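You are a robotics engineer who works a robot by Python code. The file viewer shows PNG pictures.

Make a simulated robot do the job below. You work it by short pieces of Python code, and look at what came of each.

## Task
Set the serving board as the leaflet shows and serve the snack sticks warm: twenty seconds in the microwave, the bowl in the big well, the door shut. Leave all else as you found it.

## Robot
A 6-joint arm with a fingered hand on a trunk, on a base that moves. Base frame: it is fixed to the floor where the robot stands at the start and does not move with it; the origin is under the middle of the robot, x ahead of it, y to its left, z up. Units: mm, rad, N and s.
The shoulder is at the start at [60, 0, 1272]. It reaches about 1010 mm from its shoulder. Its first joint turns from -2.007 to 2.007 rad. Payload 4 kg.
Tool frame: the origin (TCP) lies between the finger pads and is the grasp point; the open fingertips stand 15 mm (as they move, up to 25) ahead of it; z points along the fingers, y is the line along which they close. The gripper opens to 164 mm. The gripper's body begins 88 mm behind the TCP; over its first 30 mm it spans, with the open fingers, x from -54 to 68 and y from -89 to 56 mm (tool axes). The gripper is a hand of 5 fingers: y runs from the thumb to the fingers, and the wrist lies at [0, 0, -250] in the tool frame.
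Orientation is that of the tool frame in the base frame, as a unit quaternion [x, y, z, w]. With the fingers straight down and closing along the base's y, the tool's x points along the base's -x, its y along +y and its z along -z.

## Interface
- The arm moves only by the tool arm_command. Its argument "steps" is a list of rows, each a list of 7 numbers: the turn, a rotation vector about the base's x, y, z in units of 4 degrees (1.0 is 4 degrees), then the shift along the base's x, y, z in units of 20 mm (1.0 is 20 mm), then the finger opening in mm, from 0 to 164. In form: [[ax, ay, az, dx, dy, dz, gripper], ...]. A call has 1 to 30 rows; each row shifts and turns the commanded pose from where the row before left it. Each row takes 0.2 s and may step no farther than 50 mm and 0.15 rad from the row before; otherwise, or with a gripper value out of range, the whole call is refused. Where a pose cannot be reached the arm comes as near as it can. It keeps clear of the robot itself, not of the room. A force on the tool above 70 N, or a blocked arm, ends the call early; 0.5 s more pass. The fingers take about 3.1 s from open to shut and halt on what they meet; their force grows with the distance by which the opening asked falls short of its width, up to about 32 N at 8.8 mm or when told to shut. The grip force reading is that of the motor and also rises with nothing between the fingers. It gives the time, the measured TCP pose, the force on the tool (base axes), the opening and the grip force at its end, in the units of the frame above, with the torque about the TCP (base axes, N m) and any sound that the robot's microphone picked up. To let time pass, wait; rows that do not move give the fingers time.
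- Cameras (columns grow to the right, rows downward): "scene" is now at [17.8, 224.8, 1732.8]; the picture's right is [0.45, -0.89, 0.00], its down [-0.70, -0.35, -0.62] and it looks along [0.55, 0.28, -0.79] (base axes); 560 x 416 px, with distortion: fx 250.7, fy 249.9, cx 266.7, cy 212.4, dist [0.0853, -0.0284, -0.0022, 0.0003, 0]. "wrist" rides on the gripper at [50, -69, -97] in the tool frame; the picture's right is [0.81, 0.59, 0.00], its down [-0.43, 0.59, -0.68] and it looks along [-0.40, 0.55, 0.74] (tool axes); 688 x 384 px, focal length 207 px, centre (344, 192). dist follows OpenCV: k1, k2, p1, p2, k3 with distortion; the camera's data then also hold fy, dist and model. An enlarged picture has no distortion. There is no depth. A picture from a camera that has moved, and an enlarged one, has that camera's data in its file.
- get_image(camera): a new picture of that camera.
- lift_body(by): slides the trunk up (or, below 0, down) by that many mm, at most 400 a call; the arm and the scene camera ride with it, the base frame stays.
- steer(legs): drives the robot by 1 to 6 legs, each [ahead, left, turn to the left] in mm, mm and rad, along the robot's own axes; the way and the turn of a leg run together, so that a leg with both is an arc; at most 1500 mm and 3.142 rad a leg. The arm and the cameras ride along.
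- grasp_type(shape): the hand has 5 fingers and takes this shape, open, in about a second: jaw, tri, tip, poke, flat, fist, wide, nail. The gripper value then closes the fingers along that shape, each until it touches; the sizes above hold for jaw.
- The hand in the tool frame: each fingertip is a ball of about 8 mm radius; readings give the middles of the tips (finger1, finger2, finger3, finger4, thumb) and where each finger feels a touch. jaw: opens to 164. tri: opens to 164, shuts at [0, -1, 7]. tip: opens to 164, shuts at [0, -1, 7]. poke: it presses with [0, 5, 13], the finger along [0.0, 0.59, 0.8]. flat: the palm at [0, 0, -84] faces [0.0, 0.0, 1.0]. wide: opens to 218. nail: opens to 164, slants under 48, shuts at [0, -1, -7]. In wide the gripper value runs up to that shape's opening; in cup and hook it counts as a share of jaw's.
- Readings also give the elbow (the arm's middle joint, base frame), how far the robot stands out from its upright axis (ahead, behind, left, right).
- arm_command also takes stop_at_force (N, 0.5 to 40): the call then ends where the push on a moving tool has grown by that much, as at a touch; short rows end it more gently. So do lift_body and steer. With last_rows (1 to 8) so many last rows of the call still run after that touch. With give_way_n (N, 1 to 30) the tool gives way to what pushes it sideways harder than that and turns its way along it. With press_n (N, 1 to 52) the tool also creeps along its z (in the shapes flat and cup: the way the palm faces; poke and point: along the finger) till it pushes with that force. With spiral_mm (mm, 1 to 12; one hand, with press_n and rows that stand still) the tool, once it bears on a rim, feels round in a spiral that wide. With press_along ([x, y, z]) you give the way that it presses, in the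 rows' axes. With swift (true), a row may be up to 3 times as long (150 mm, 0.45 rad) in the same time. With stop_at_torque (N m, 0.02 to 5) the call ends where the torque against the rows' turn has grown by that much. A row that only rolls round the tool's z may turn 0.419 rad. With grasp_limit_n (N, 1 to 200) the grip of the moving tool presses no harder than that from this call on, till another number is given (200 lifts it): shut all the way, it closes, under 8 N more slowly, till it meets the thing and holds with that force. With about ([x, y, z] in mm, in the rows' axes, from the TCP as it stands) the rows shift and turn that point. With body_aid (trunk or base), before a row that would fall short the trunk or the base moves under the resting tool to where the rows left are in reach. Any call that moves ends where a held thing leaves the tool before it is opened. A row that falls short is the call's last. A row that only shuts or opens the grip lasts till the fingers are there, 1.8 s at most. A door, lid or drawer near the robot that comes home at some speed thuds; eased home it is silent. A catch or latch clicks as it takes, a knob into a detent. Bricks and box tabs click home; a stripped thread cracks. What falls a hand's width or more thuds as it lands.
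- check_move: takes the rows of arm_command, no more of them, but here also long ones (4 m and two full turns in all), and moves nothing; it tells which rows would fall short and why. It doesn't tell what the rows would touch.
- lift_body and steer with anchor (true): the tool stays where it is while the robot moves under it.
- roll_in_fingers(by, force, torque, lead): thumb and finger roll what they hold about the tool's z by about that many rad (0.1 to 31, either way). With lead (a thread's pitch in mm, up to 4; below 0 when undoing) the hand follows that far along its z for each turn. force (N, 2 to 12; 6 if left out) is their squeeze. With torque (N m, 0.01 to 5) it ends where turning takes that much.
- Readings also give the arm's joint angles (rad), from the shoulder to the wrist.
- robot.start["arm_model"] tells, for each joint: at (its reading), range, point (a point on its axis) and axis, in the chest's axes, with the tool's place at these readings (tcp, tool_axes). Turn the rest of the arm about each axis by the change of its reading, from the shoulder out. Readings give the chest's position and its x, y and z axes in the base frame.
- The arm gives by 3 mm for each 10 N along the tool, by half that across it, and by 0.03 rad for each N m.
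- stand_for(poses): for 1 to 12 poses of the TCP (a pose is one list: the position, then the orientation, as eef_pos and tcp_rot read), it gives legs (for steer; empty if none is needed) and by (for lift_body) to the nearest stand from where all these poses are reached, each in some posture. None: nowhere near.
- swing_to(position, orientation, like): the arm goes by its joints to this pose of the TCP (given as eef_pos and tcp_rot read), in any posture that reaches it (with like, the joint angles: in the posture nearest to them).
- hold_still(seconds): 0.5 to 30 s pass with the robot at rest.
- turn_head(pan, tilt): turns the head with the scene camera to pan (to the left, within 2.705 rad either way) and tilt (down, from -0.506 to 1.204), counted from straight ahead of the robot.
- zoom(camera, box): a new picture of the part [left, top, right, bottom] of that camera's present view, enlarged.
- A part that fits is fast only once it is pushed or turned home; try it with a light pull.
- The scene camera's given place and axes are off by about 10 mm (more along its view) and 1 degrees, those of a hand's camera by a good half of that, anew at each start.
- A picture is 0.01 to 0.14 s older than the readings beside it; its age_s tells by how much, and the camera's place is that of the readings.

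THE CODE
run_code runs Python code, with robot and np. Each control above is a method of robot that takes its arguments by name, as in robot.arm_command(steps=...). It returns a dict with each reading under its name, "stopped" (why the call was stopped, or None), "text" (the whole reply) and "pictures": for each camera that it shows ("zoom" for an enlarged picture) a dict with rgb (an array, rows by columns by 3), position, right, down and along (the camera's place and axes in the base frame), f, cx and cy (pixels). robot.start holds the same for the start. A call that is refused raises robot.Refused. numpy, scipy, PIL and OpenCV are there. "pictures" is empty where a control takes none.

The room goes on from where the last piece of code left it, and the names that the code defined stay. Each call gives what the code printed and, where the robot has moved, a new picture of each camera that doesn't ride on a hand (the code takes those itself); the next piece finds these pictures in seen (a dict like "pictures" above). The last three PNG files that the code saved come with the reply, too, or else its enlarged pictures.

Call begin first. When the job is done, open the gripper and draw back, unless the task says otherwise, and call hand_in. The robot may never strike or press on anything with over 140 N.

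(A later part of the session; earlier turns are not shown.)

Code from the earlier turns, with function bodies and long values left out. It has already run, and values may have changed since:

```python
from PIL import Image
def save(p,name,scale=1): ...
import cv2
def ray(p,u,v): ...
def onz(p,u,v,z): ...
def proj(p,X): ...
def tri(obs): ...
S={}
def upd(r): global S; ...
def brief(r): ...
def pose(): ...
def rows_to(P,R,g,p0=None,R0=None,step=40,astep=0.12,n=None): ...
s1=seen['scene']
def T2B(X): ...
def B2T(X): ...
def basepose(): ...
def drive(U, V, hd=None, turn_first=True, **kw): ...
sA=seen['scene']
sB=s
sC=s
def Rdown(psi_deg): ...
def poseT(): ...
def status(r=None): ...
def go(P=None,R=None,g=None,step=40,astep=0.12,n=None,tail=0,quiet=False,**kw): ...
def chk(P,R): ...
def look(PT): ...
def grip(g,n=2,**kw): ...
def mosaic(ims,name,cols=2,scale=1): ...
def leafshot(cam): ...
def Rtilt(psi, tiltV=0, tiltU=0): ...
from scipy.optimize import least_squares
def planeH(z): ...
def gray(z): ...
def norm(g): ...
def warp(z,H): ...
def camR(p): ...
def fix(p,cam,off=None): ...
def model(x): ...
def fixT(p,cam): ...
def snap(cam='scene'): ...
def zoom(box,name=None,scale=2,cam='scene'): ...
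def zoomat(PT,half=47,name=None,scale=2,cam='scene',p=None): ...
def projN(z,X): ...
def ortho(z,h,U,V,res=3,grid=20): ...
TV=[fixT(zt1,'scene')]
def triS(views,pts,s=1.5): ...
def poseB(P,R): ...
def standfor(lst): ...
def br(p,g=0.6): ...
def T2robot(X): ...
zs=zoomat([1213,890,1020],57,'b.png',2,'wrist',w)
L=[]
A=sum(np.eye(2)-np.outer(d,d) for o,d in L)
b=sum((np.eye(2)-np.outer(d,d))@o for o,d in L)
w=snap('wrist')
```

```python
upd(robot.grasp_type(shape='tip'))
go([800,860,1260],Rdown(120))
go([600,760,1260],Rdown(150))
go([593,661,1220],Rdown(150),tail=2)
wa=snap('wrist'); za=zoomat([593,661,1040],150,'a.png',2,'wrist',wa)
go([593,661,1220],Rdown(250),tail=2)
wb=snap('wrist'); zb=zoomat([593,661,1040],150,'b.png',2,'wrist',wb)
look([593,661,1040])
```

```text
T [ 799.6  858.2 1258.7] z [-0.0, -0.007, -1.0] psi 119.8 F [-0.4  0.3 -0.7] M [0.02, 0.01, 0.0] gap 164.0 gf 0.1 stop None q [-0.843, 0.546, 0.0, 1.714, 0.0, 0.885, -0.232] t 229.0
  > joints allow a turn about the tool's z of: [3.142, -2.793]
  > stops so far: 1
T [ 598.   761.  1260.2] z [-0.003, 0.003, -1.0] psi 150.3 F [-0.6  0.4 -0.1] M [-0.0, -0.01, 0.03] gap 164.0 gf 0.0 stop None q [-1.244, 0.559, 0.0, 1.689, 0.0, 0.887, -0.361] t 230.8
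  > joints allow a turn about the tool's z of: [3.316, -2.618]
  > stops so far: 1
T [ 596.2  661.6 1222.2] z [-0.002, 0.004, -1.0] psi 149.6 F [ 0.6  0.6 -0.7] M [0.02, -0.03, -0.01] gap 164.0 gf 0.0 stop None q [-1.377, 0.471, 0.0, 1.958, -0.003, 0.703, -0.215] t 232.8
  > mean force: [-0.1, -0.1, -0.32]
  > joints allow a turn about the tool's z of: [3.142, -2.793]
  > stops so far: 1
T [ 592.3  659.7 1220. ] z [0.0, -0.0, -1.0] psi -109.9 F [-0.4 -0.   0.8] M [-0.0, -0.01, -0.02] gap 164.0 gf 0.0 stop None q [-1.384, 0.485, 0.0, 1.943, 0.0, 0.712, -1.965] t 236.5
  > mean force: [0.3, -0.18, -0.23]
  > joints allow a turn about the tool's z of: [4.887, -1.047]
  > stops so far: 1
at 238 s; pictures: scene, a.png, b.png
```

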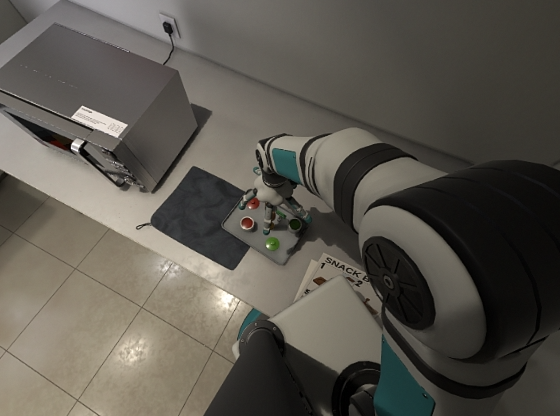

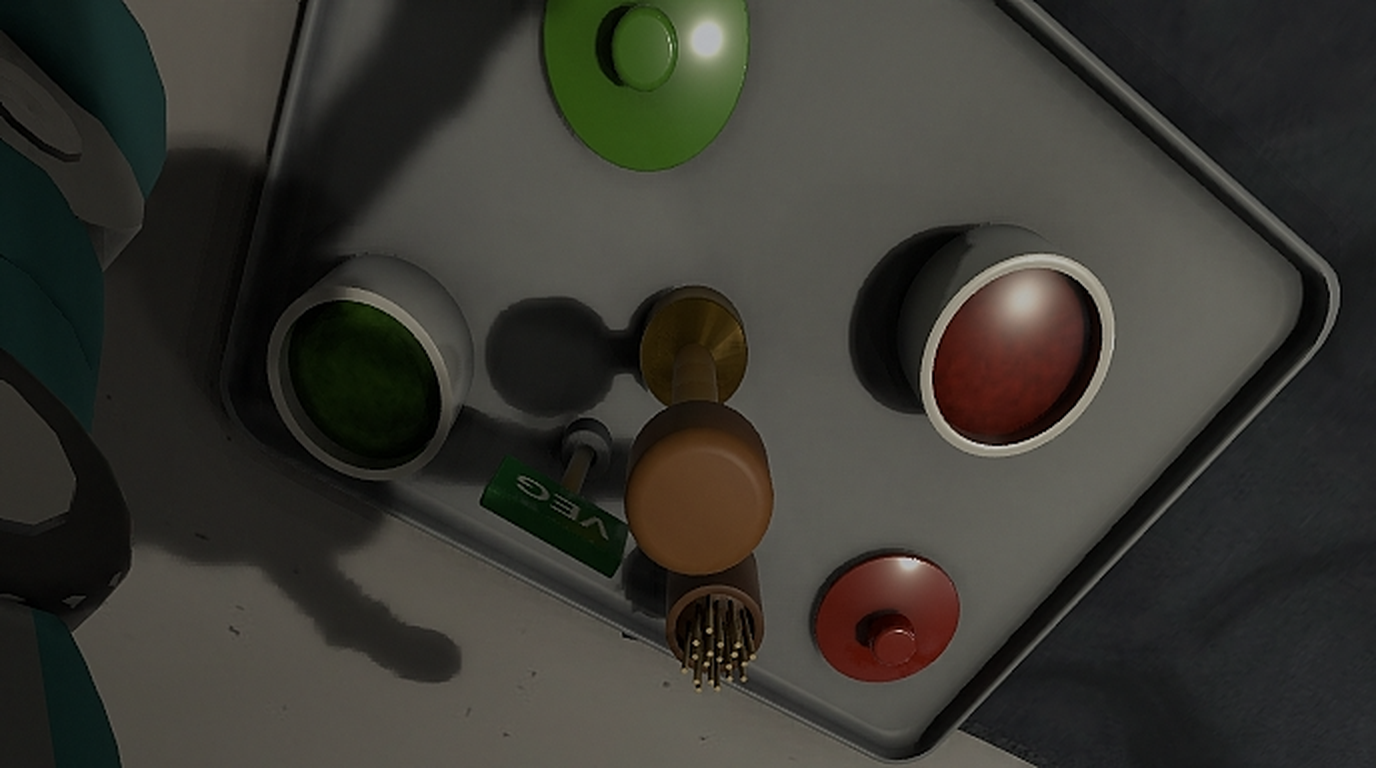

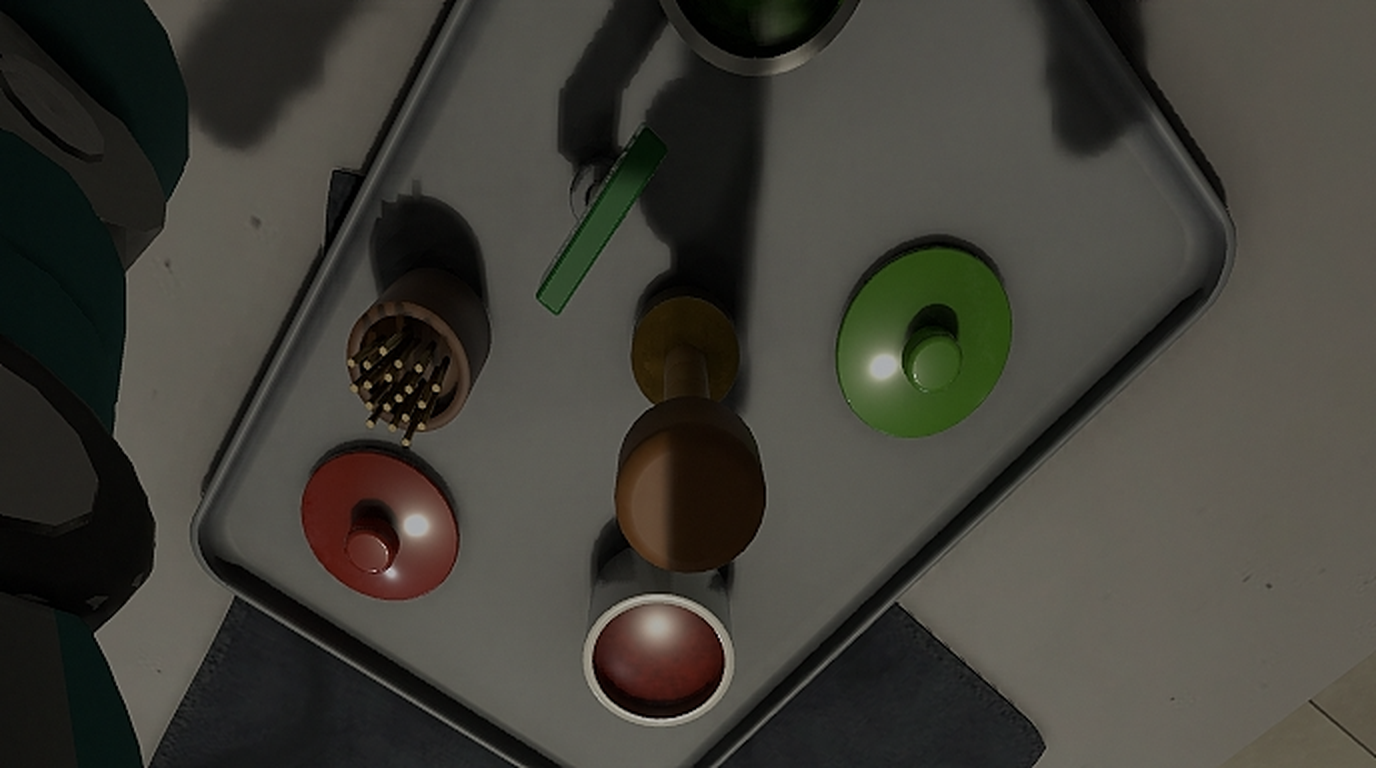

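```python
from scipy.ndimage import map_coordinates
def circ(c,r,a): return np.c_[c[0]+r*np.cos(a),c[1]+r*np.sin(a),np.full(len(a),c[2])]
def edgepts(z,c,r,rng,part=None,n=72,sign=0):
    a=np.linspace(0,2*np.pi,n,endpoint=False)
    if part is not None:
        d=np.array(c[:2])-z['position'][:2]; a0=np.arctan2(d[1],d[0])
        cs_=np.cos(a-a0); a=a[cs_>0.1] if part=='far' else a[cs_<-0.1]
    im=cv2.GaussianBlur(np.asarray(z['rgb']).astype(np.float32),(0,0),0.7)
    ds=np.arange(-rng,rng+1e-6,0.05); out=[]
    for t in a:
        X=np.c_[c[0]+(r+ds)*np.cos(t),c[1]+(r+ds)*np.sin(t),np.full(len(ds),c[2])]
        uv=projN(z,X)
        if uv.min()<1 or uv[:,0].max()>im.shape[1]-2 or uv[:,1].max()>im.shape[0]-2: continue
        v=np.stack([map_coordinates(im[...,k],[uv[:,1],uv[:,0]],order=1) for k in range(3)],1)
        g=np.gradient(v,axis=0); m=np.linalg.norm(g,axis=1) if sign==0 else sign*g.sum(1)
        m=np.convolve(m,np.ones(5)/5,'same'); k=int(np.argmax(m))
        if 2<k<len(ds)-3: out.append(uv[k])
    return np.array(out).reshape(-1,2)
def fitc(views,c,r,rngs=(3,1.5,1),part=None,fixz=False,fixr=False,sign=0,show=True):
    c=np.array(c,float)
    for rng in rngs:
        E=[edgepts(z,c,r,rng,part,sign=sign) for z in views]
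        D=[((e[:,0:1]-z['cx'])/z['f']*z['right']+(e[:,1:2]-z['cy'])/z['f']*z['down']+z['along']) for z,e in zip(views,E)]
        def res(x):
            o=[]
            for z,d in zip(views,D):
                P=z['position']+d*((x[2]-z['position'][2])/d[:,2:3]); o.append(np.hypot(P[:,0]-x[0],P[:,1]-x[1])-x[3])
            return np.r_[np.concatenate(o),(x[2]-c[2])*(100 if fixz else 0.001),(x[3]-r)*(100 if fixr else 0.001)]
        s=least_squares(res,np.r_[c,r],loss='cauchy',f_scale=0.3); c=s.x[:3]; r=s.x[3]
    rr=res(s.x)[:-2]
    if show: print('c',c,'d',round(2*r,1),'inl',int((abs(rr)<0.5).sum()),'/',len(rr))
    return c,r
def overlay(z,circles,name=None,scale=2,gam=0.7,pts=()):
    im=cv2.resize(br(z,gam),None,fx=scale,fy=scale,interpolation=cv2.INTER_CUBIC)
    for c,r in circles:
        uv=(projN(z,circ(c,r,np.linspace(0,2*np.pi,40,endpoint=False)))+0.5)*scale-0.5
        for u,v in uv: cv2.circle(im,(int(round(u)),int(round(v))),1,(0,255,255),-1)
    for P in pts:
        u,v=(projN(z,np.array(P,float))[0]+0.5)*scale-0.5; cv2.drawMarker(im,(int(round(u)),int(round(v))),(255,0,255),cv2.MARKER_CROSS,9,1)
    if name: Image.fromarray(im).save(name)
    return im
for nm,vs in (('scene',TV),('wrist',[za,zb])):
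    print(nm)
    fitc(vs,[516.6,622.2,1035.7],24,sign=-1)
    fitc(vs,[675.7,700.8,1035],24,sign=-1)
    fitc(vs,[632.4,603.7,1001],24.5)
    fitc(vs,[488.8,715.7,1001],24.5)
    fitc(vs,[593,661.3,1116],15,part='far')
overlay(TV[4],[([593,661.3,1118.5],12),([593,661.3,1116],15),([593,661.3,1098],15),([593,661.3,995],15),([593,661.3,1006],15),([516.6,622.2,1035.7],24),([516.6,622.2,995],24),([632.4,603.7,1001],24.5),([632.4,603.7,1017],7)],'a.png',3)
```

```text
scene
c [ 516.1  621.8 1036.7] d 50.2 inl 282 / 345
c [ 675.4  700.7 1034.6] d 50.1 inl 281 / 348
c [631.9 604.3 999.6] d 51.7 inl 261 / 329
c [ 487.9  716.4 1001.5] d 51.7 inl 258 / 333
c [ 592.8  663.  1115.1] d 30.9 inl 122 / 150
wrist
c [ 516.4  620.4 1040.4] d 49.8 inl 138 / 144
c [ 674.6  699.9 1036.6] d 50.1 inl 83 / 88
c [ 631.8  603.5 1004.8] d 51.3 inl 95 / 112
c [ 488.4  714.5 1005.9] d 51.1 inl 128 / 142
c [ 592.7  661.  1118.1] d 30.9 inl 58 / 67
at 238 s; pictures: a.png
```

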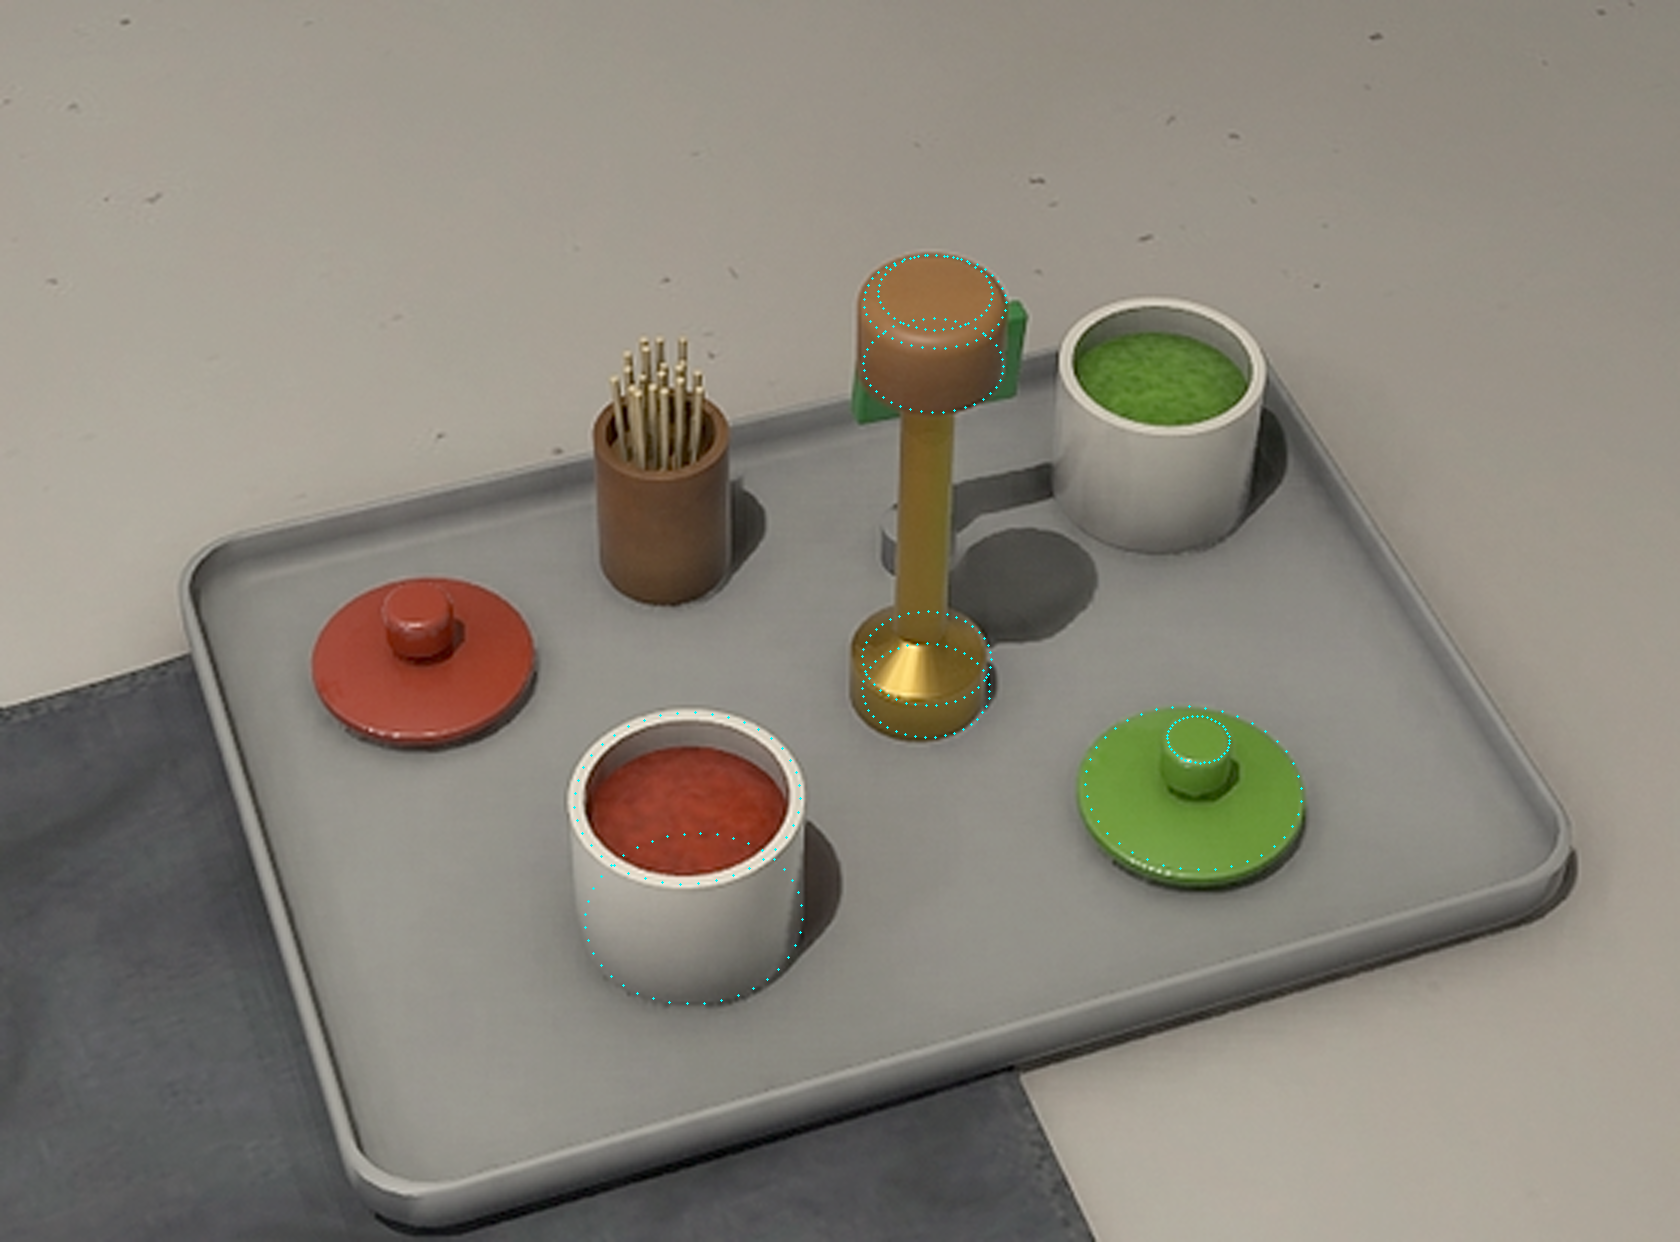

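```python
def fine(P,R=None,tol=0.7,atol=0.004,it=4,quiet=False,**kw):
    for i in range(it):
        p,Rn=poseT(); e=np.linalg.norm(p-P); a=0 if R is None else (R*Rn.inv()).magnitude()
        if e<tol and a<atol: break
        r=go(P,R,tail=1,quiet=True,**kw)
        if r['stopped']: break
    if not quiet: status()
go([592.5,661.5,1190],Rdown(160),g=58)
fine([592.5,661.5,1150],Rdown(160))
go([592.5,661.5,1117],Rdown(160),step=10,stop_at_force=4)
fine([592.5,661.5,1117],Rdown(160))
print(S['fingertips'])
w=snap('wrist'); save(w,'a.png',2)
z=zoomat([592.5,661.5,1100],47,'b.png')
```

```text
T [ 590.6  662.7 1188.9] z [0.005, -0.004, -1.0] psi 160.0 F [0.7 0.  0.7] M [0.01, 0.02, 0.02] gap 57.7 gf 0.1 stop None q [-1.381, 0.552, 0.0, 1.934, 0.002, 0.656, -0.398] t 241.5
  > joints allow a turn about the tool's z of: [3.316, -2.618]
  > stops so far: 1
T [ 593.3  660.4 1151.1] z [0.005, 0.006, -1.0] psi 160.3 F [0.8 0.1 0.3] M [0.04, 0.03, 0.0] gap 57.8 gf 0.0 stop None q [-1.384, 0.625, 0.0, 1.937, -0.012, 0.574, -0.384] t 244.3
  > joints allow a turn about the tool's z of: [3.316, -2.618]
  > stops so far: 1
T [ 593.1  662.8 1117. ] z [-0.002, 0.001, -1.0] psi 159.7 F [-0.4  0.4 -0.1] M [-0.01, 0.01, -0.01] gap 57.8 gf 0.0 stop None q [-1.379, 0.707, 0.0, 1.915, 0.003, 0.515, -0.391] t 246.1
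  > joints allow a turn about the tool's z of: [3.316, -2.618]
  > stops so far: 1
T [ 593.3  661.2 1118. ] z [-0.002, 0.001, -1.0] psi 160.2 F [-0.2 -0.   0. ] M [-0.01, 0.0, 0.0] gap 57.8 gf 0.2 stop None q [-1.381, 0.705, 0.0, 1.916, 0.002, 0.517, -0.398] t 248.2
  > joints allow a turn about the tool's z of: [3.316, -2.618]
  > stops so far: 1
[[113.3, -35.5, -11.1], [21.6, 30.1, 7.2], [-21.7, 29.7, 7.7], [-111.3, -35.7, -8.9], [0.1, -36.9, 6.7]]
at 248 s; pictures: scene, a.png, b.png
```

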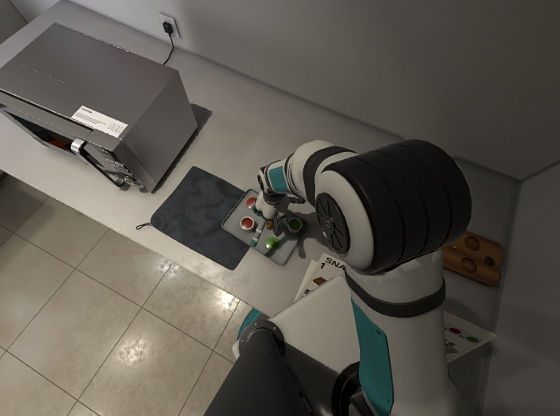

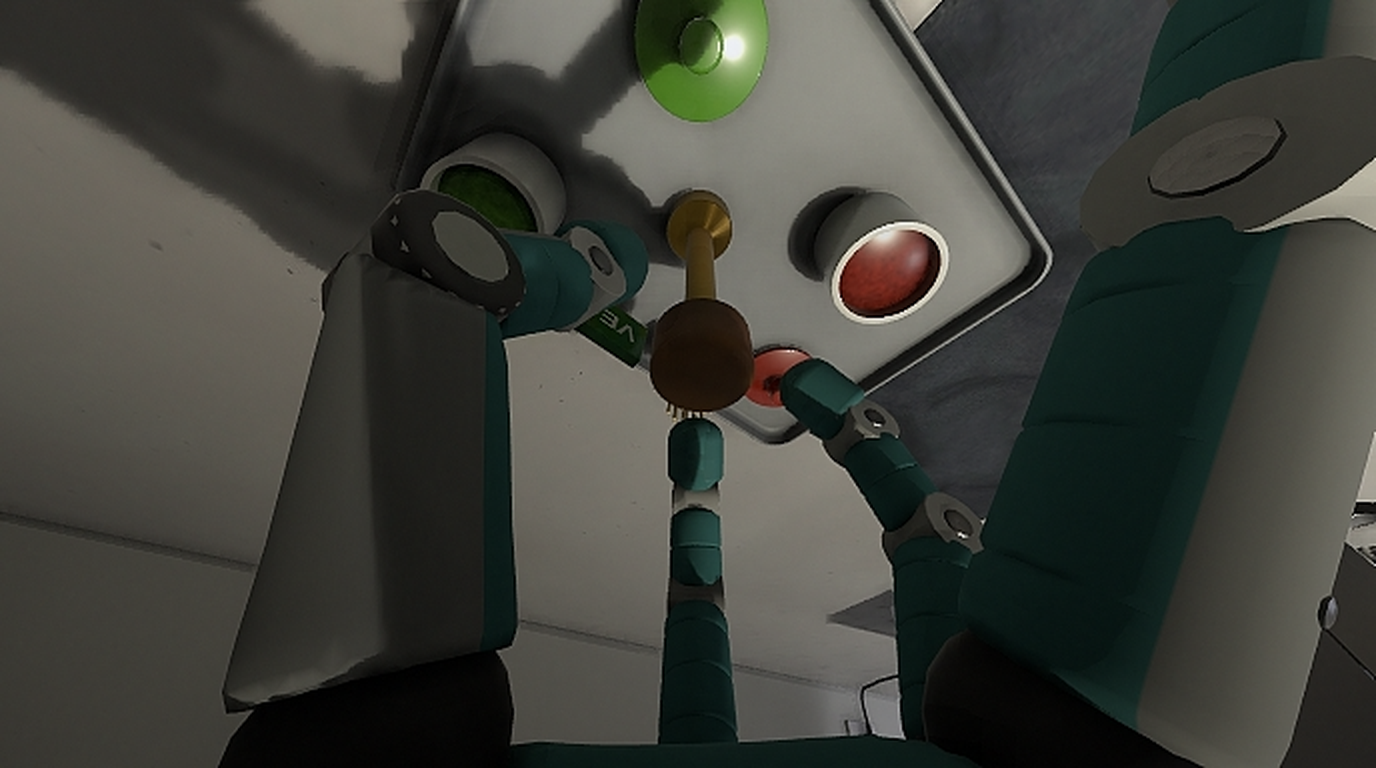

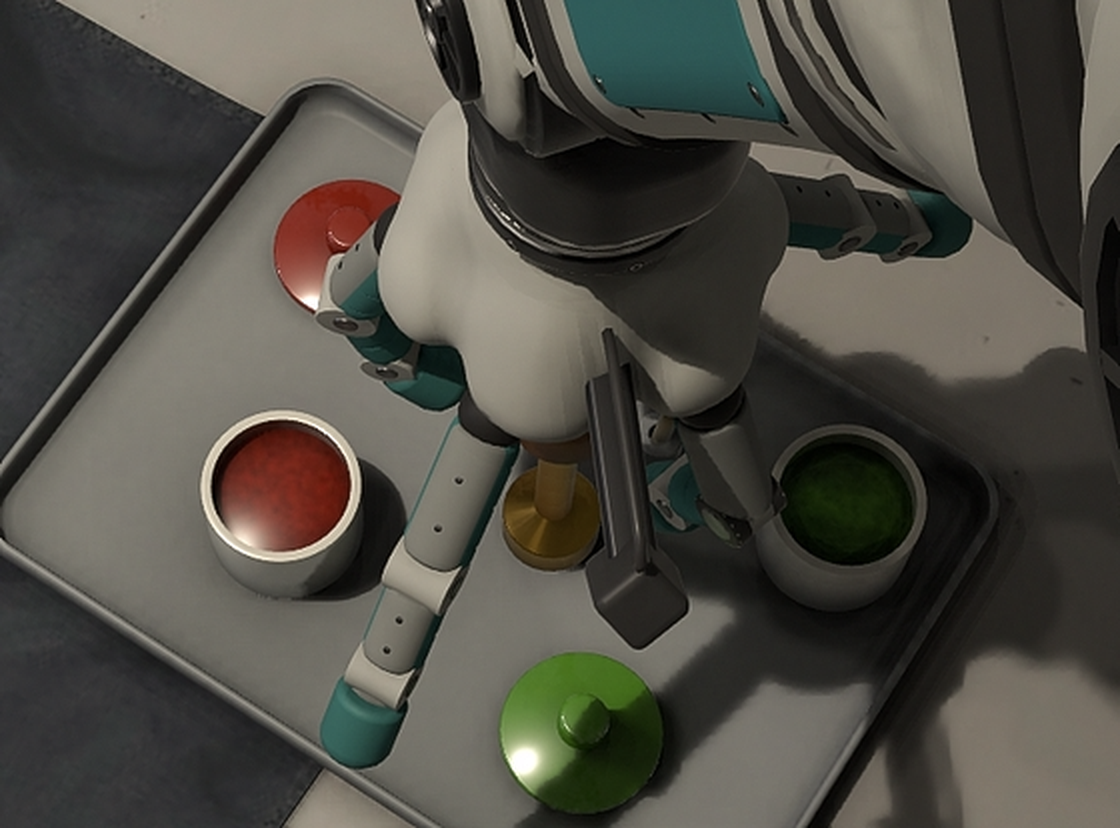

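```python
def tipsT():
    p,R=poseT(); return p+R.apply(np.array(S['fingertips']))
zk0=zoomat([592.5,661.5,1090],130,None,2,'wrist',w)
c,r_=fitc([zk0],[592.7,661,1100],15.5,part='near',fixr=True)
c2,r_=fitc([zk0],[592.7,661,1119],15.3,part='far',fixr=True)
im0=overlay(zk0,[(c,15.5),(c2,15.3)],pts=list(tipsT()))
r=grip(38,2); status()
r=grip(0,3,grasp_limit_n=12); status(); print(S['fingertips'])
zk1=zoomat([592.5,661.5,1090],130,None,2,'wrist')
im1=overlay(zk1,[(c,15.5),(c2,15.3)],pts=list(tipsT()))
mosaic([im0,im1],'a.png',1)
```

```text
c [ 593.8  659.3 1100.3] d 31.0 inl 33 / 33
c [ 591.4  662.7 1113.9] d 30.6 inl 33 / 34
T [ 593.3  661.2 1118. ] z [-0.002, 0.001, -1.0] psi 160.2 F [0.2 0.4 0. ] M [-0.01, 0.0, -0.01] gap 37.1 gf 0.1 stop None q [-1.381, 0.705, 0.0, 1.916, 0.002, 0.517, -0.398] t 249.7
  > mean force: [0.01, -0.14, 0.07]
  > joints allow a turn about the tool's z of: [3.316, -2.618]
  > stops so far: 1
T [ 593.2  660.6 1118. ] z [-0.002, 0.001, -1.0] psi 160.2 F [ 0.2 -0.1 -0.3] M [0.03, -0.02, 0.0] gap 27.1 gf 12.0 stop None q [-1.381, 0.703, 0.0, 1.918, 0.002, 0.517, -0.396] t 251.4
  > mean force: [-0.09, 0.11, 0.21]
  > touch: [-, [10.7, 12.6, 7.4], [-7.9, 12.9, 7.0], -, [0.6, -15.1, 5.5]]
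  > joints allow a turn about the tool's z of: [3.316, -2.618]
  > stops so far: 1
[[99.1, -31.4, -0.2], [13.6, 18.3, 6.4], [-12.5, 16.7, 7.0], [-97.5, -32.1, 1.0], [-0.6, -20.2, 6.0]]
at 251 s; pictures: scene, a.png
```

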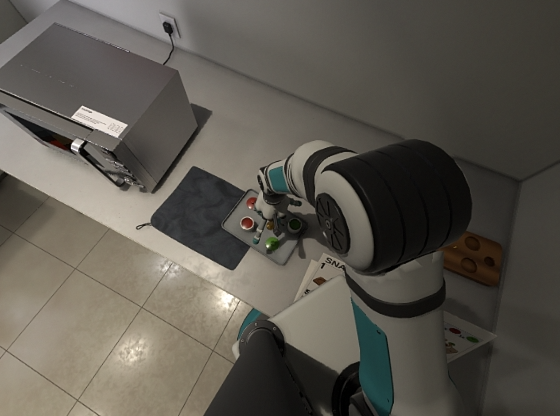

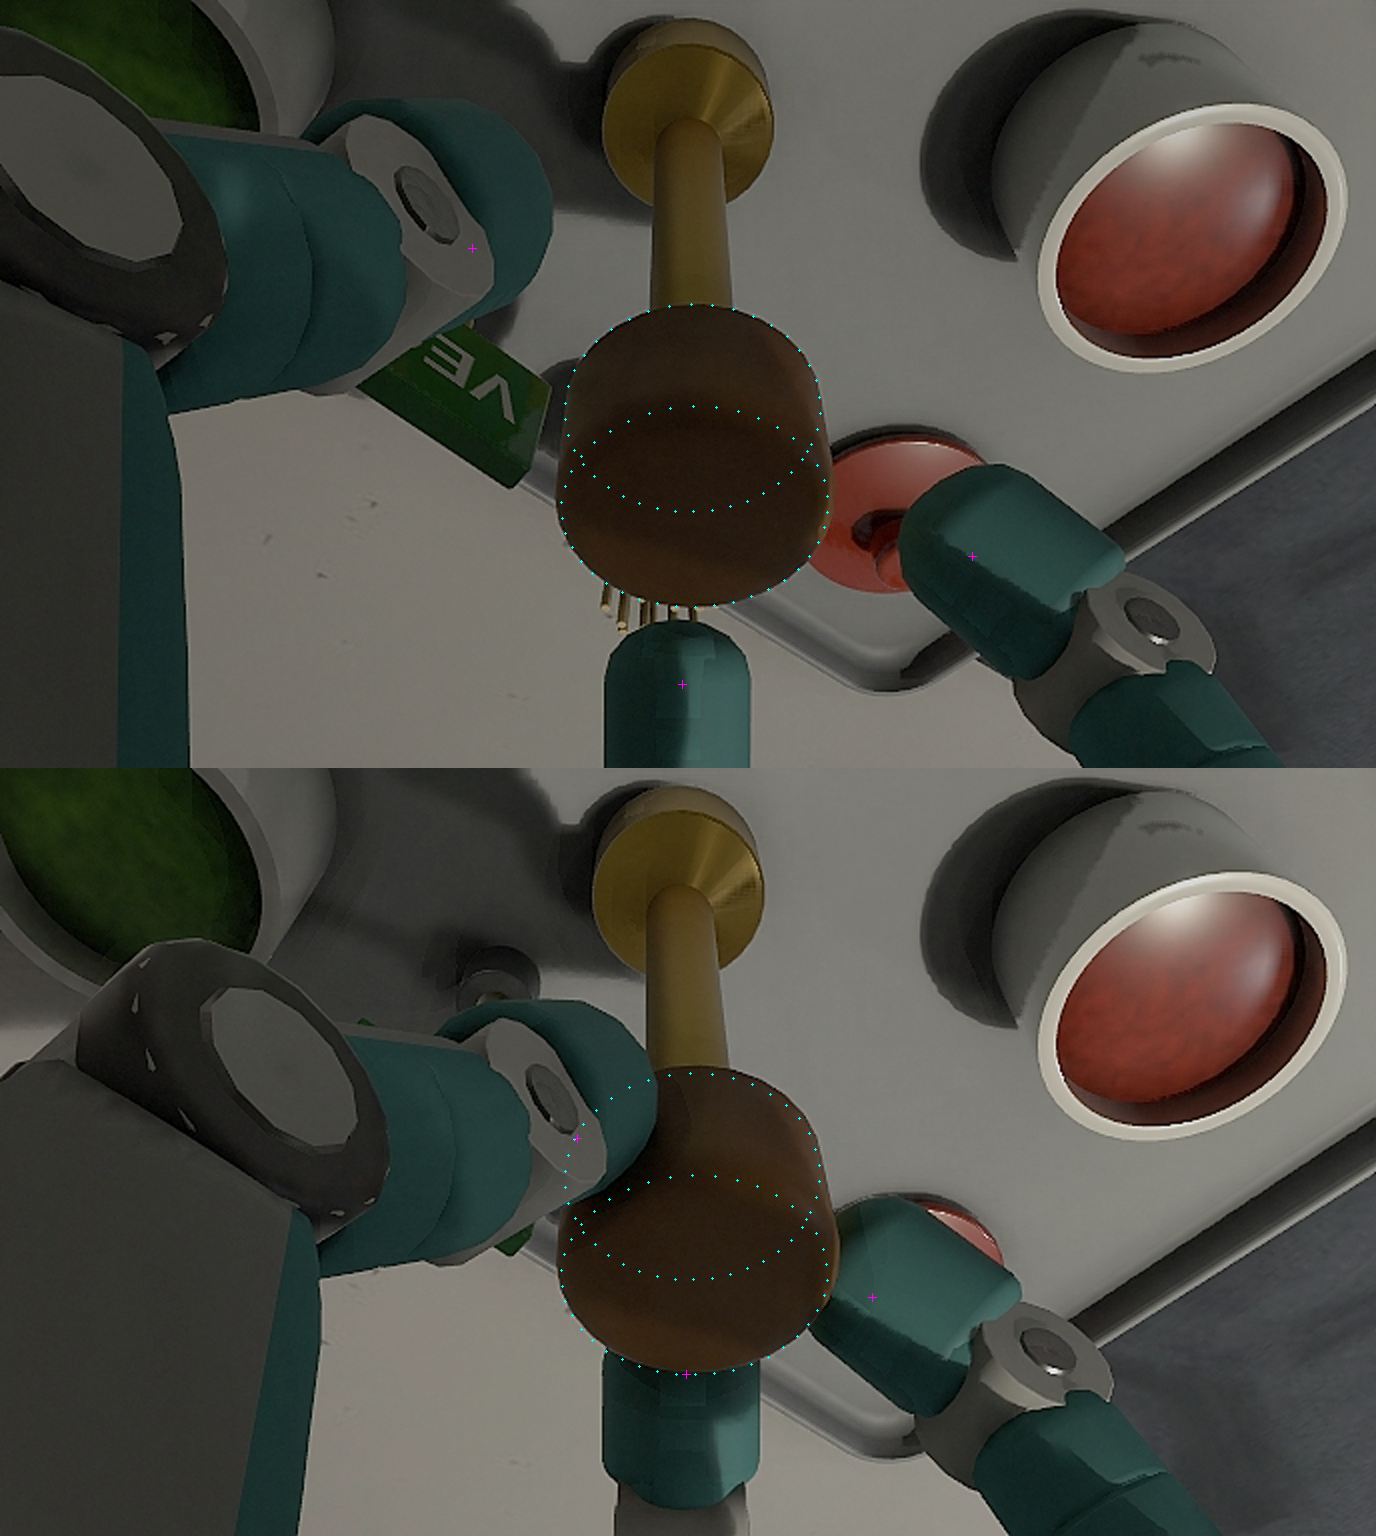

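```python
go([593,661,1150],Rdown(160),step=8)
go([593,661,1260],Rdown(160),step=20,tail=2)
zk2=zoomat(poseT()[0]-[0,0,30],130,None,2,'wrist')
go([760,860,1260],Rdown(160),step=25)
go([1170,885,1200],Rdown(160),step=25,tail=2)
look([1200,890,1060])
zs1=zoomat([1190,888,1060],47,'b.png')
zk3=zoomat(poseT()[0]-[0,0,80],130,None,2,'wrist')
mosaic([br(zk2,.7),br(zk3,.7)],'a.png',1,2)
```

```text
T [ 592.2  662.3 1150.9] z [0.003, -0.01, -1.0] psi 159.5 F [-0.5 -0.2 -0.5] M [-0.0, 0.02, -0.02] gap 26.9 gf 11.6 stop None q [-1.379, 0.635, 0.0, 1.922, 0.007, 0.59, -0.394] t 252.9
  > touch: [-, [10.1, 13.1, 7.4], [-7.3, 12.8, 6.7], -, [1.0, -15.6, 6.6]]
  > joints allow a turn about the tool's z of: [3.316, -2.618]
  > stops so far: 1
T [ 594.5  660.9 1259.2] z [0.0, 0.0, -1.0] psi 160.2 F [ 0.3 -0.2 -1. ] M [0.02, 0.0, -0.01] gap 26.9 gf 11.7 stop None q [-1.379, 0.408, 0.0, 1.937, 0.0, 0.794, -0.398] t 254.6
  > mean force: [0.27, -0.01, -0.99]
  > touch: [-, [10.3, 13.0, 6.7], [-8.5, 13.5, 7.0], -, [1.5, -15.2, 6.0]]
  > joints allow a turn about the tool's z of: [3.316, -2.618]
  > stops so far: 1
T [ 758.6  859.2 1260.3] z [0.0, 0.0, -1.0] psi 160.2 F [ 0.4 -0.1  0.2] M [0.0, 0.0, 0.02] gap 27.7 gf 12.1 stop None q [-0.909, 0.569, 0.0, 1.669, 0.002, 0.902, -0.869] t 258.0
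  > touch: [-, [10.4, 12.8, 6.0], [-7.6, 13.0, 5.8], -, [1.8, -14.6, 6.7]]
  > joints allow a turn about the tool's z of: [3.84, -2.094]
  > stops so far: 1
T [1170.8  884.4 1202.4] z [0.0, 0.0, -1.0] psi 160.2 F [-0.1 -0.1 -1.8] M [0.04, -0.04, -0.01] gap 27.7 gf 12.1 stop None q [-0.188, 0.737, 0.0, 1.557, 0.002, 0.846, -1.588] t 261.9
  > mean force: [0.23, 0.05, -1.23]
  > touch: [-, [10.9, 12.7, 5.5], [-8.1, 12.4, 5.8], -, [1.0, -14.8, 5.5]]
  > joints allow a turn about the tool's z of: [4.538, -1.396]
  > stops so far: 1
at 264 s; pictures: scene, b.png, a.png
```

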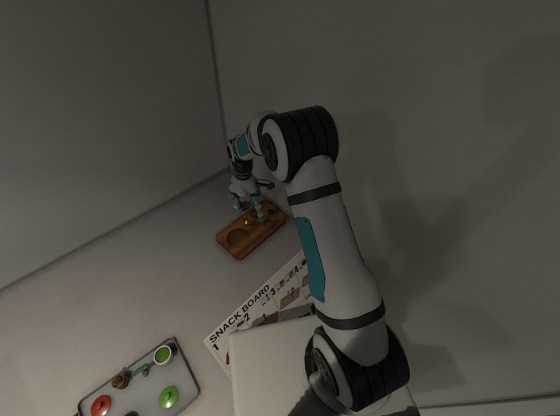

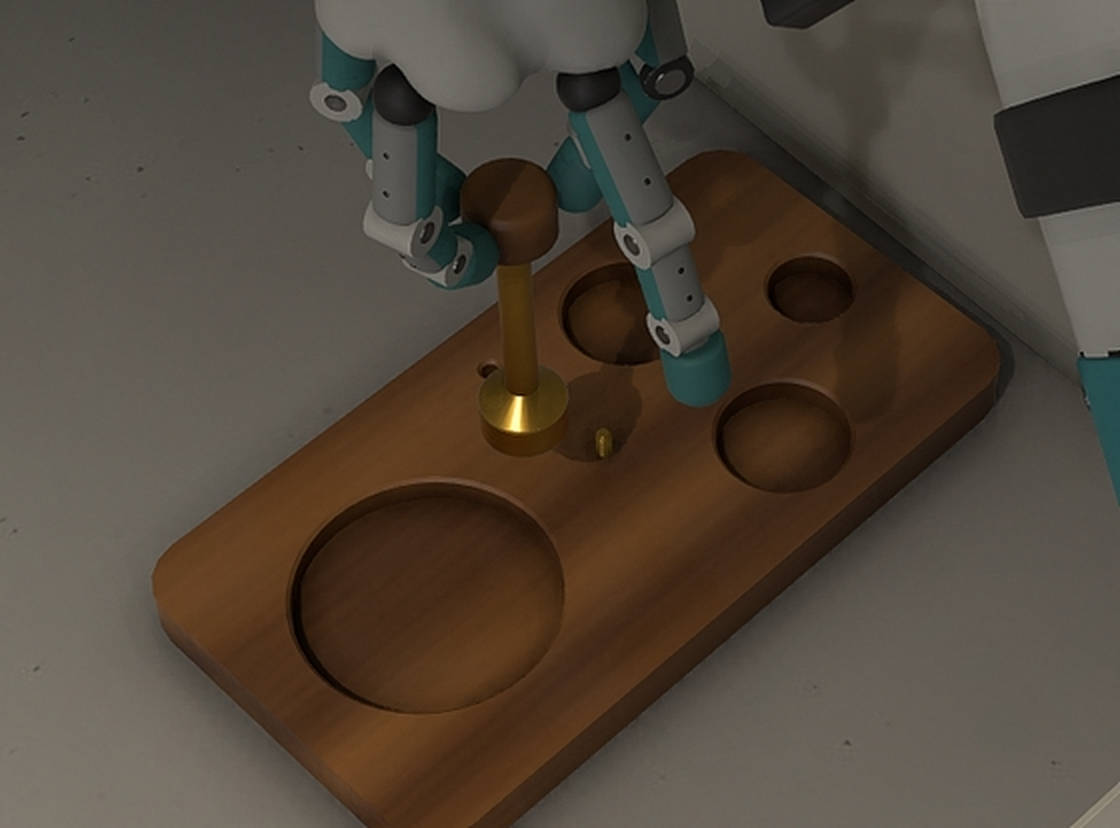

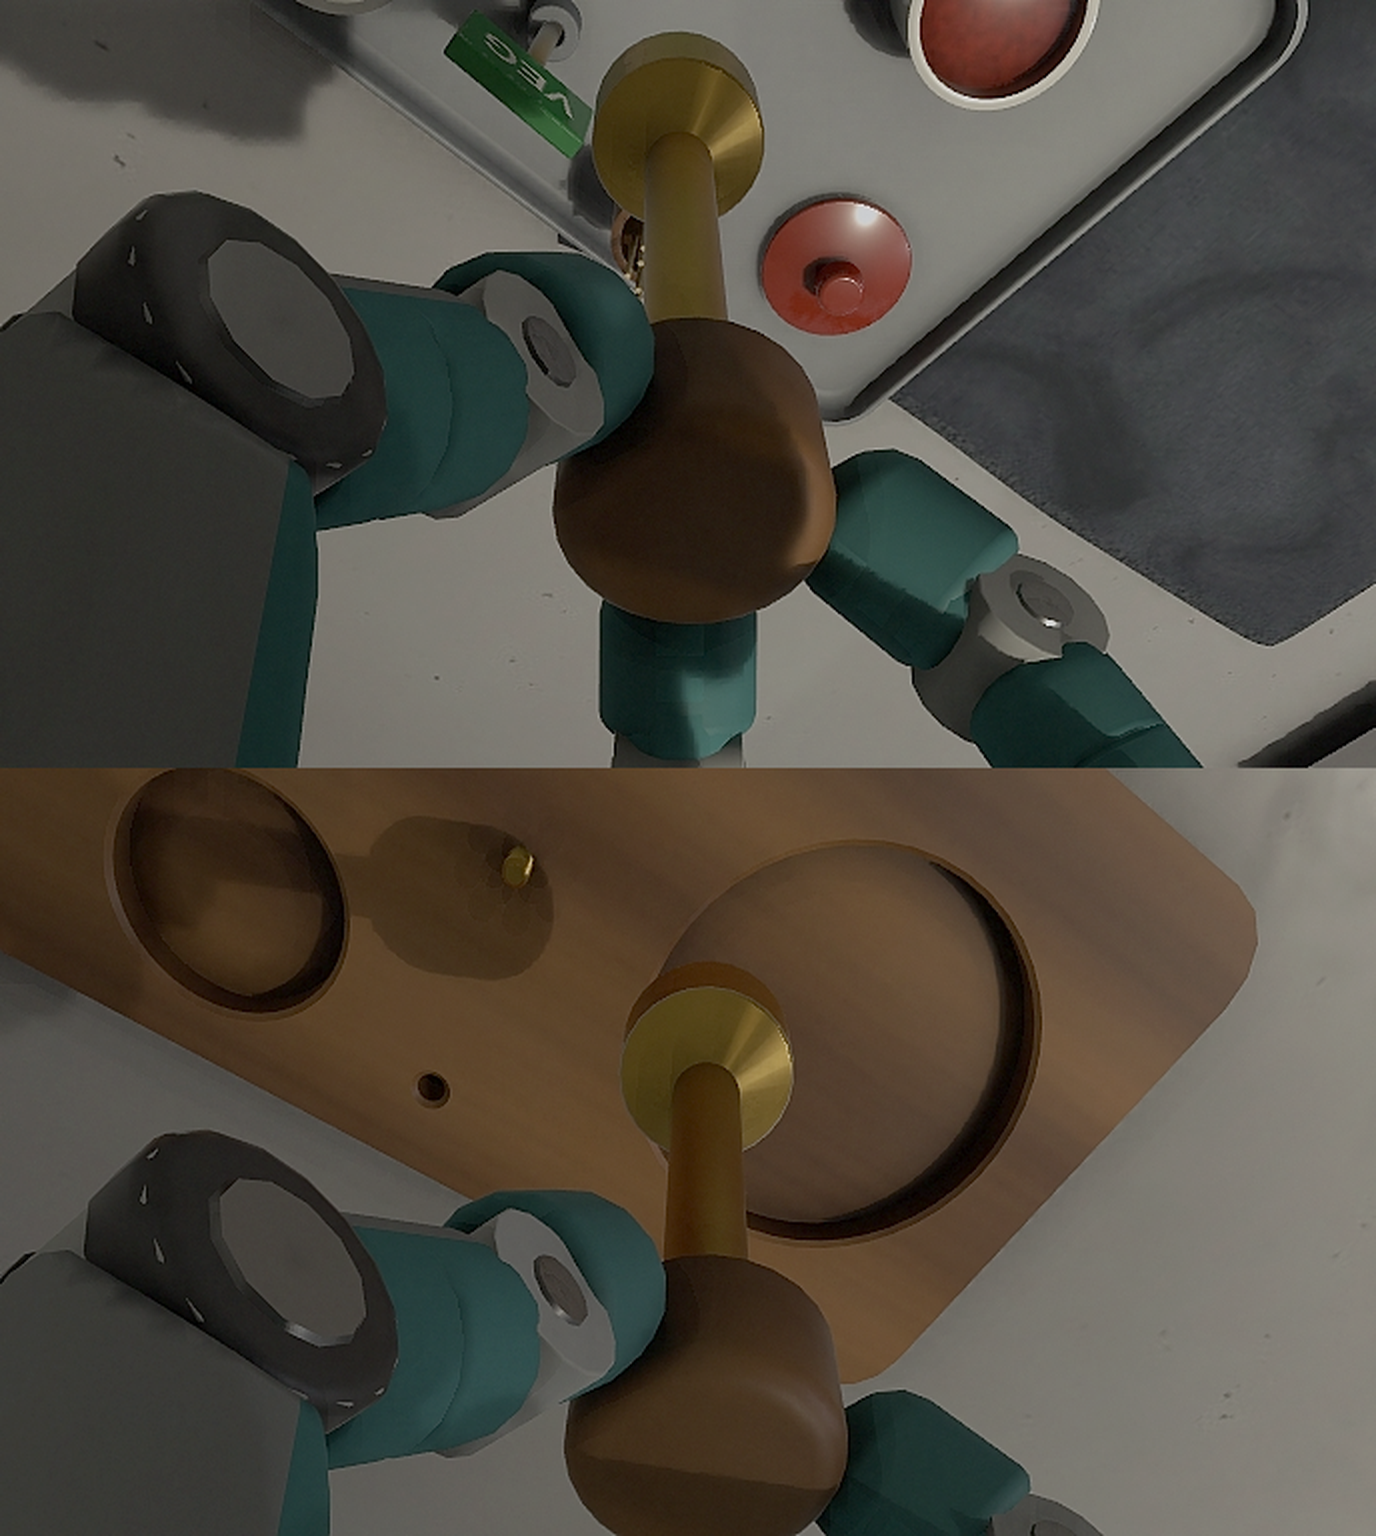

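```python
p,R=poseT()
Xb,e=tri([(zk3,707/2,304/2),(zs1,523.5/2,400/2)]); print('foot',Xb,e,'tool',R.inv().apply(Xb-p))
Xs,e=tri([(zk3,516/2,105/2),(zs1,603/2,433/2)]); print('stud',Xs,e)
Xh,e=tri([(zk3,432/2,322/2),(zs1,487/2,370/2)]); print('hole',Xh,e)
cb,rb=fitc([zk3,zs1],Xb,16.5,rngs=(1.5,1,0.7))
print('big');cw,rw=fitc([zk3,zs1],[1123.5,887,1012],51.5,rngs=(2,1,0.7))
fitc([zk3],[1123.5,887,1012],51.5,rngs=(2,1,0.7),fixz=True);fitc([zs1],[1123.5,887,1012],51.5,rngs=(2,1,0.7),fixz=True)
ck,rk=fitc([zk3,zs1],p+[0,0,-1],15.5,rngs=(2,1,0.7),part='far',fixr=True)
print('TCP',p)
cir=[(cb,rb),(cb-[0,0,13],rb),(cw,rw),(ck,rk)]
mosaic([overlay(zk3,cir,pts=[Xs,Xh]),overlay(zs1,cir,pts=[Xs,Xh])],'a.png',1)
```

```text
foot [1169.1  880.7 1094.1] [0.1, 0.1] tool [  4.2   0.5 108.2]
stud [1212.   889.8 1025.9] [0.0, 0.0]
hole [1205.   950.4 1012.9] [0.3, 0.3]
c [1169.   881.1 1095.4] d 31.6 inl 112 / 122
big
c [1122.6  886.7 1011.3] d 101.1 inl 121 / 124
c [1123.5  886.7 1012. ] d 101.9 inl 52 / 56
c [1122.4  886.4 1012. ] d 101.3 inl 63 / 64
c [1170.8  883.  1202. ] d 31.0 inl 49 / 49
TCP [1171.   884.5 1202.3]
at 264 s; pictures: a.png
```

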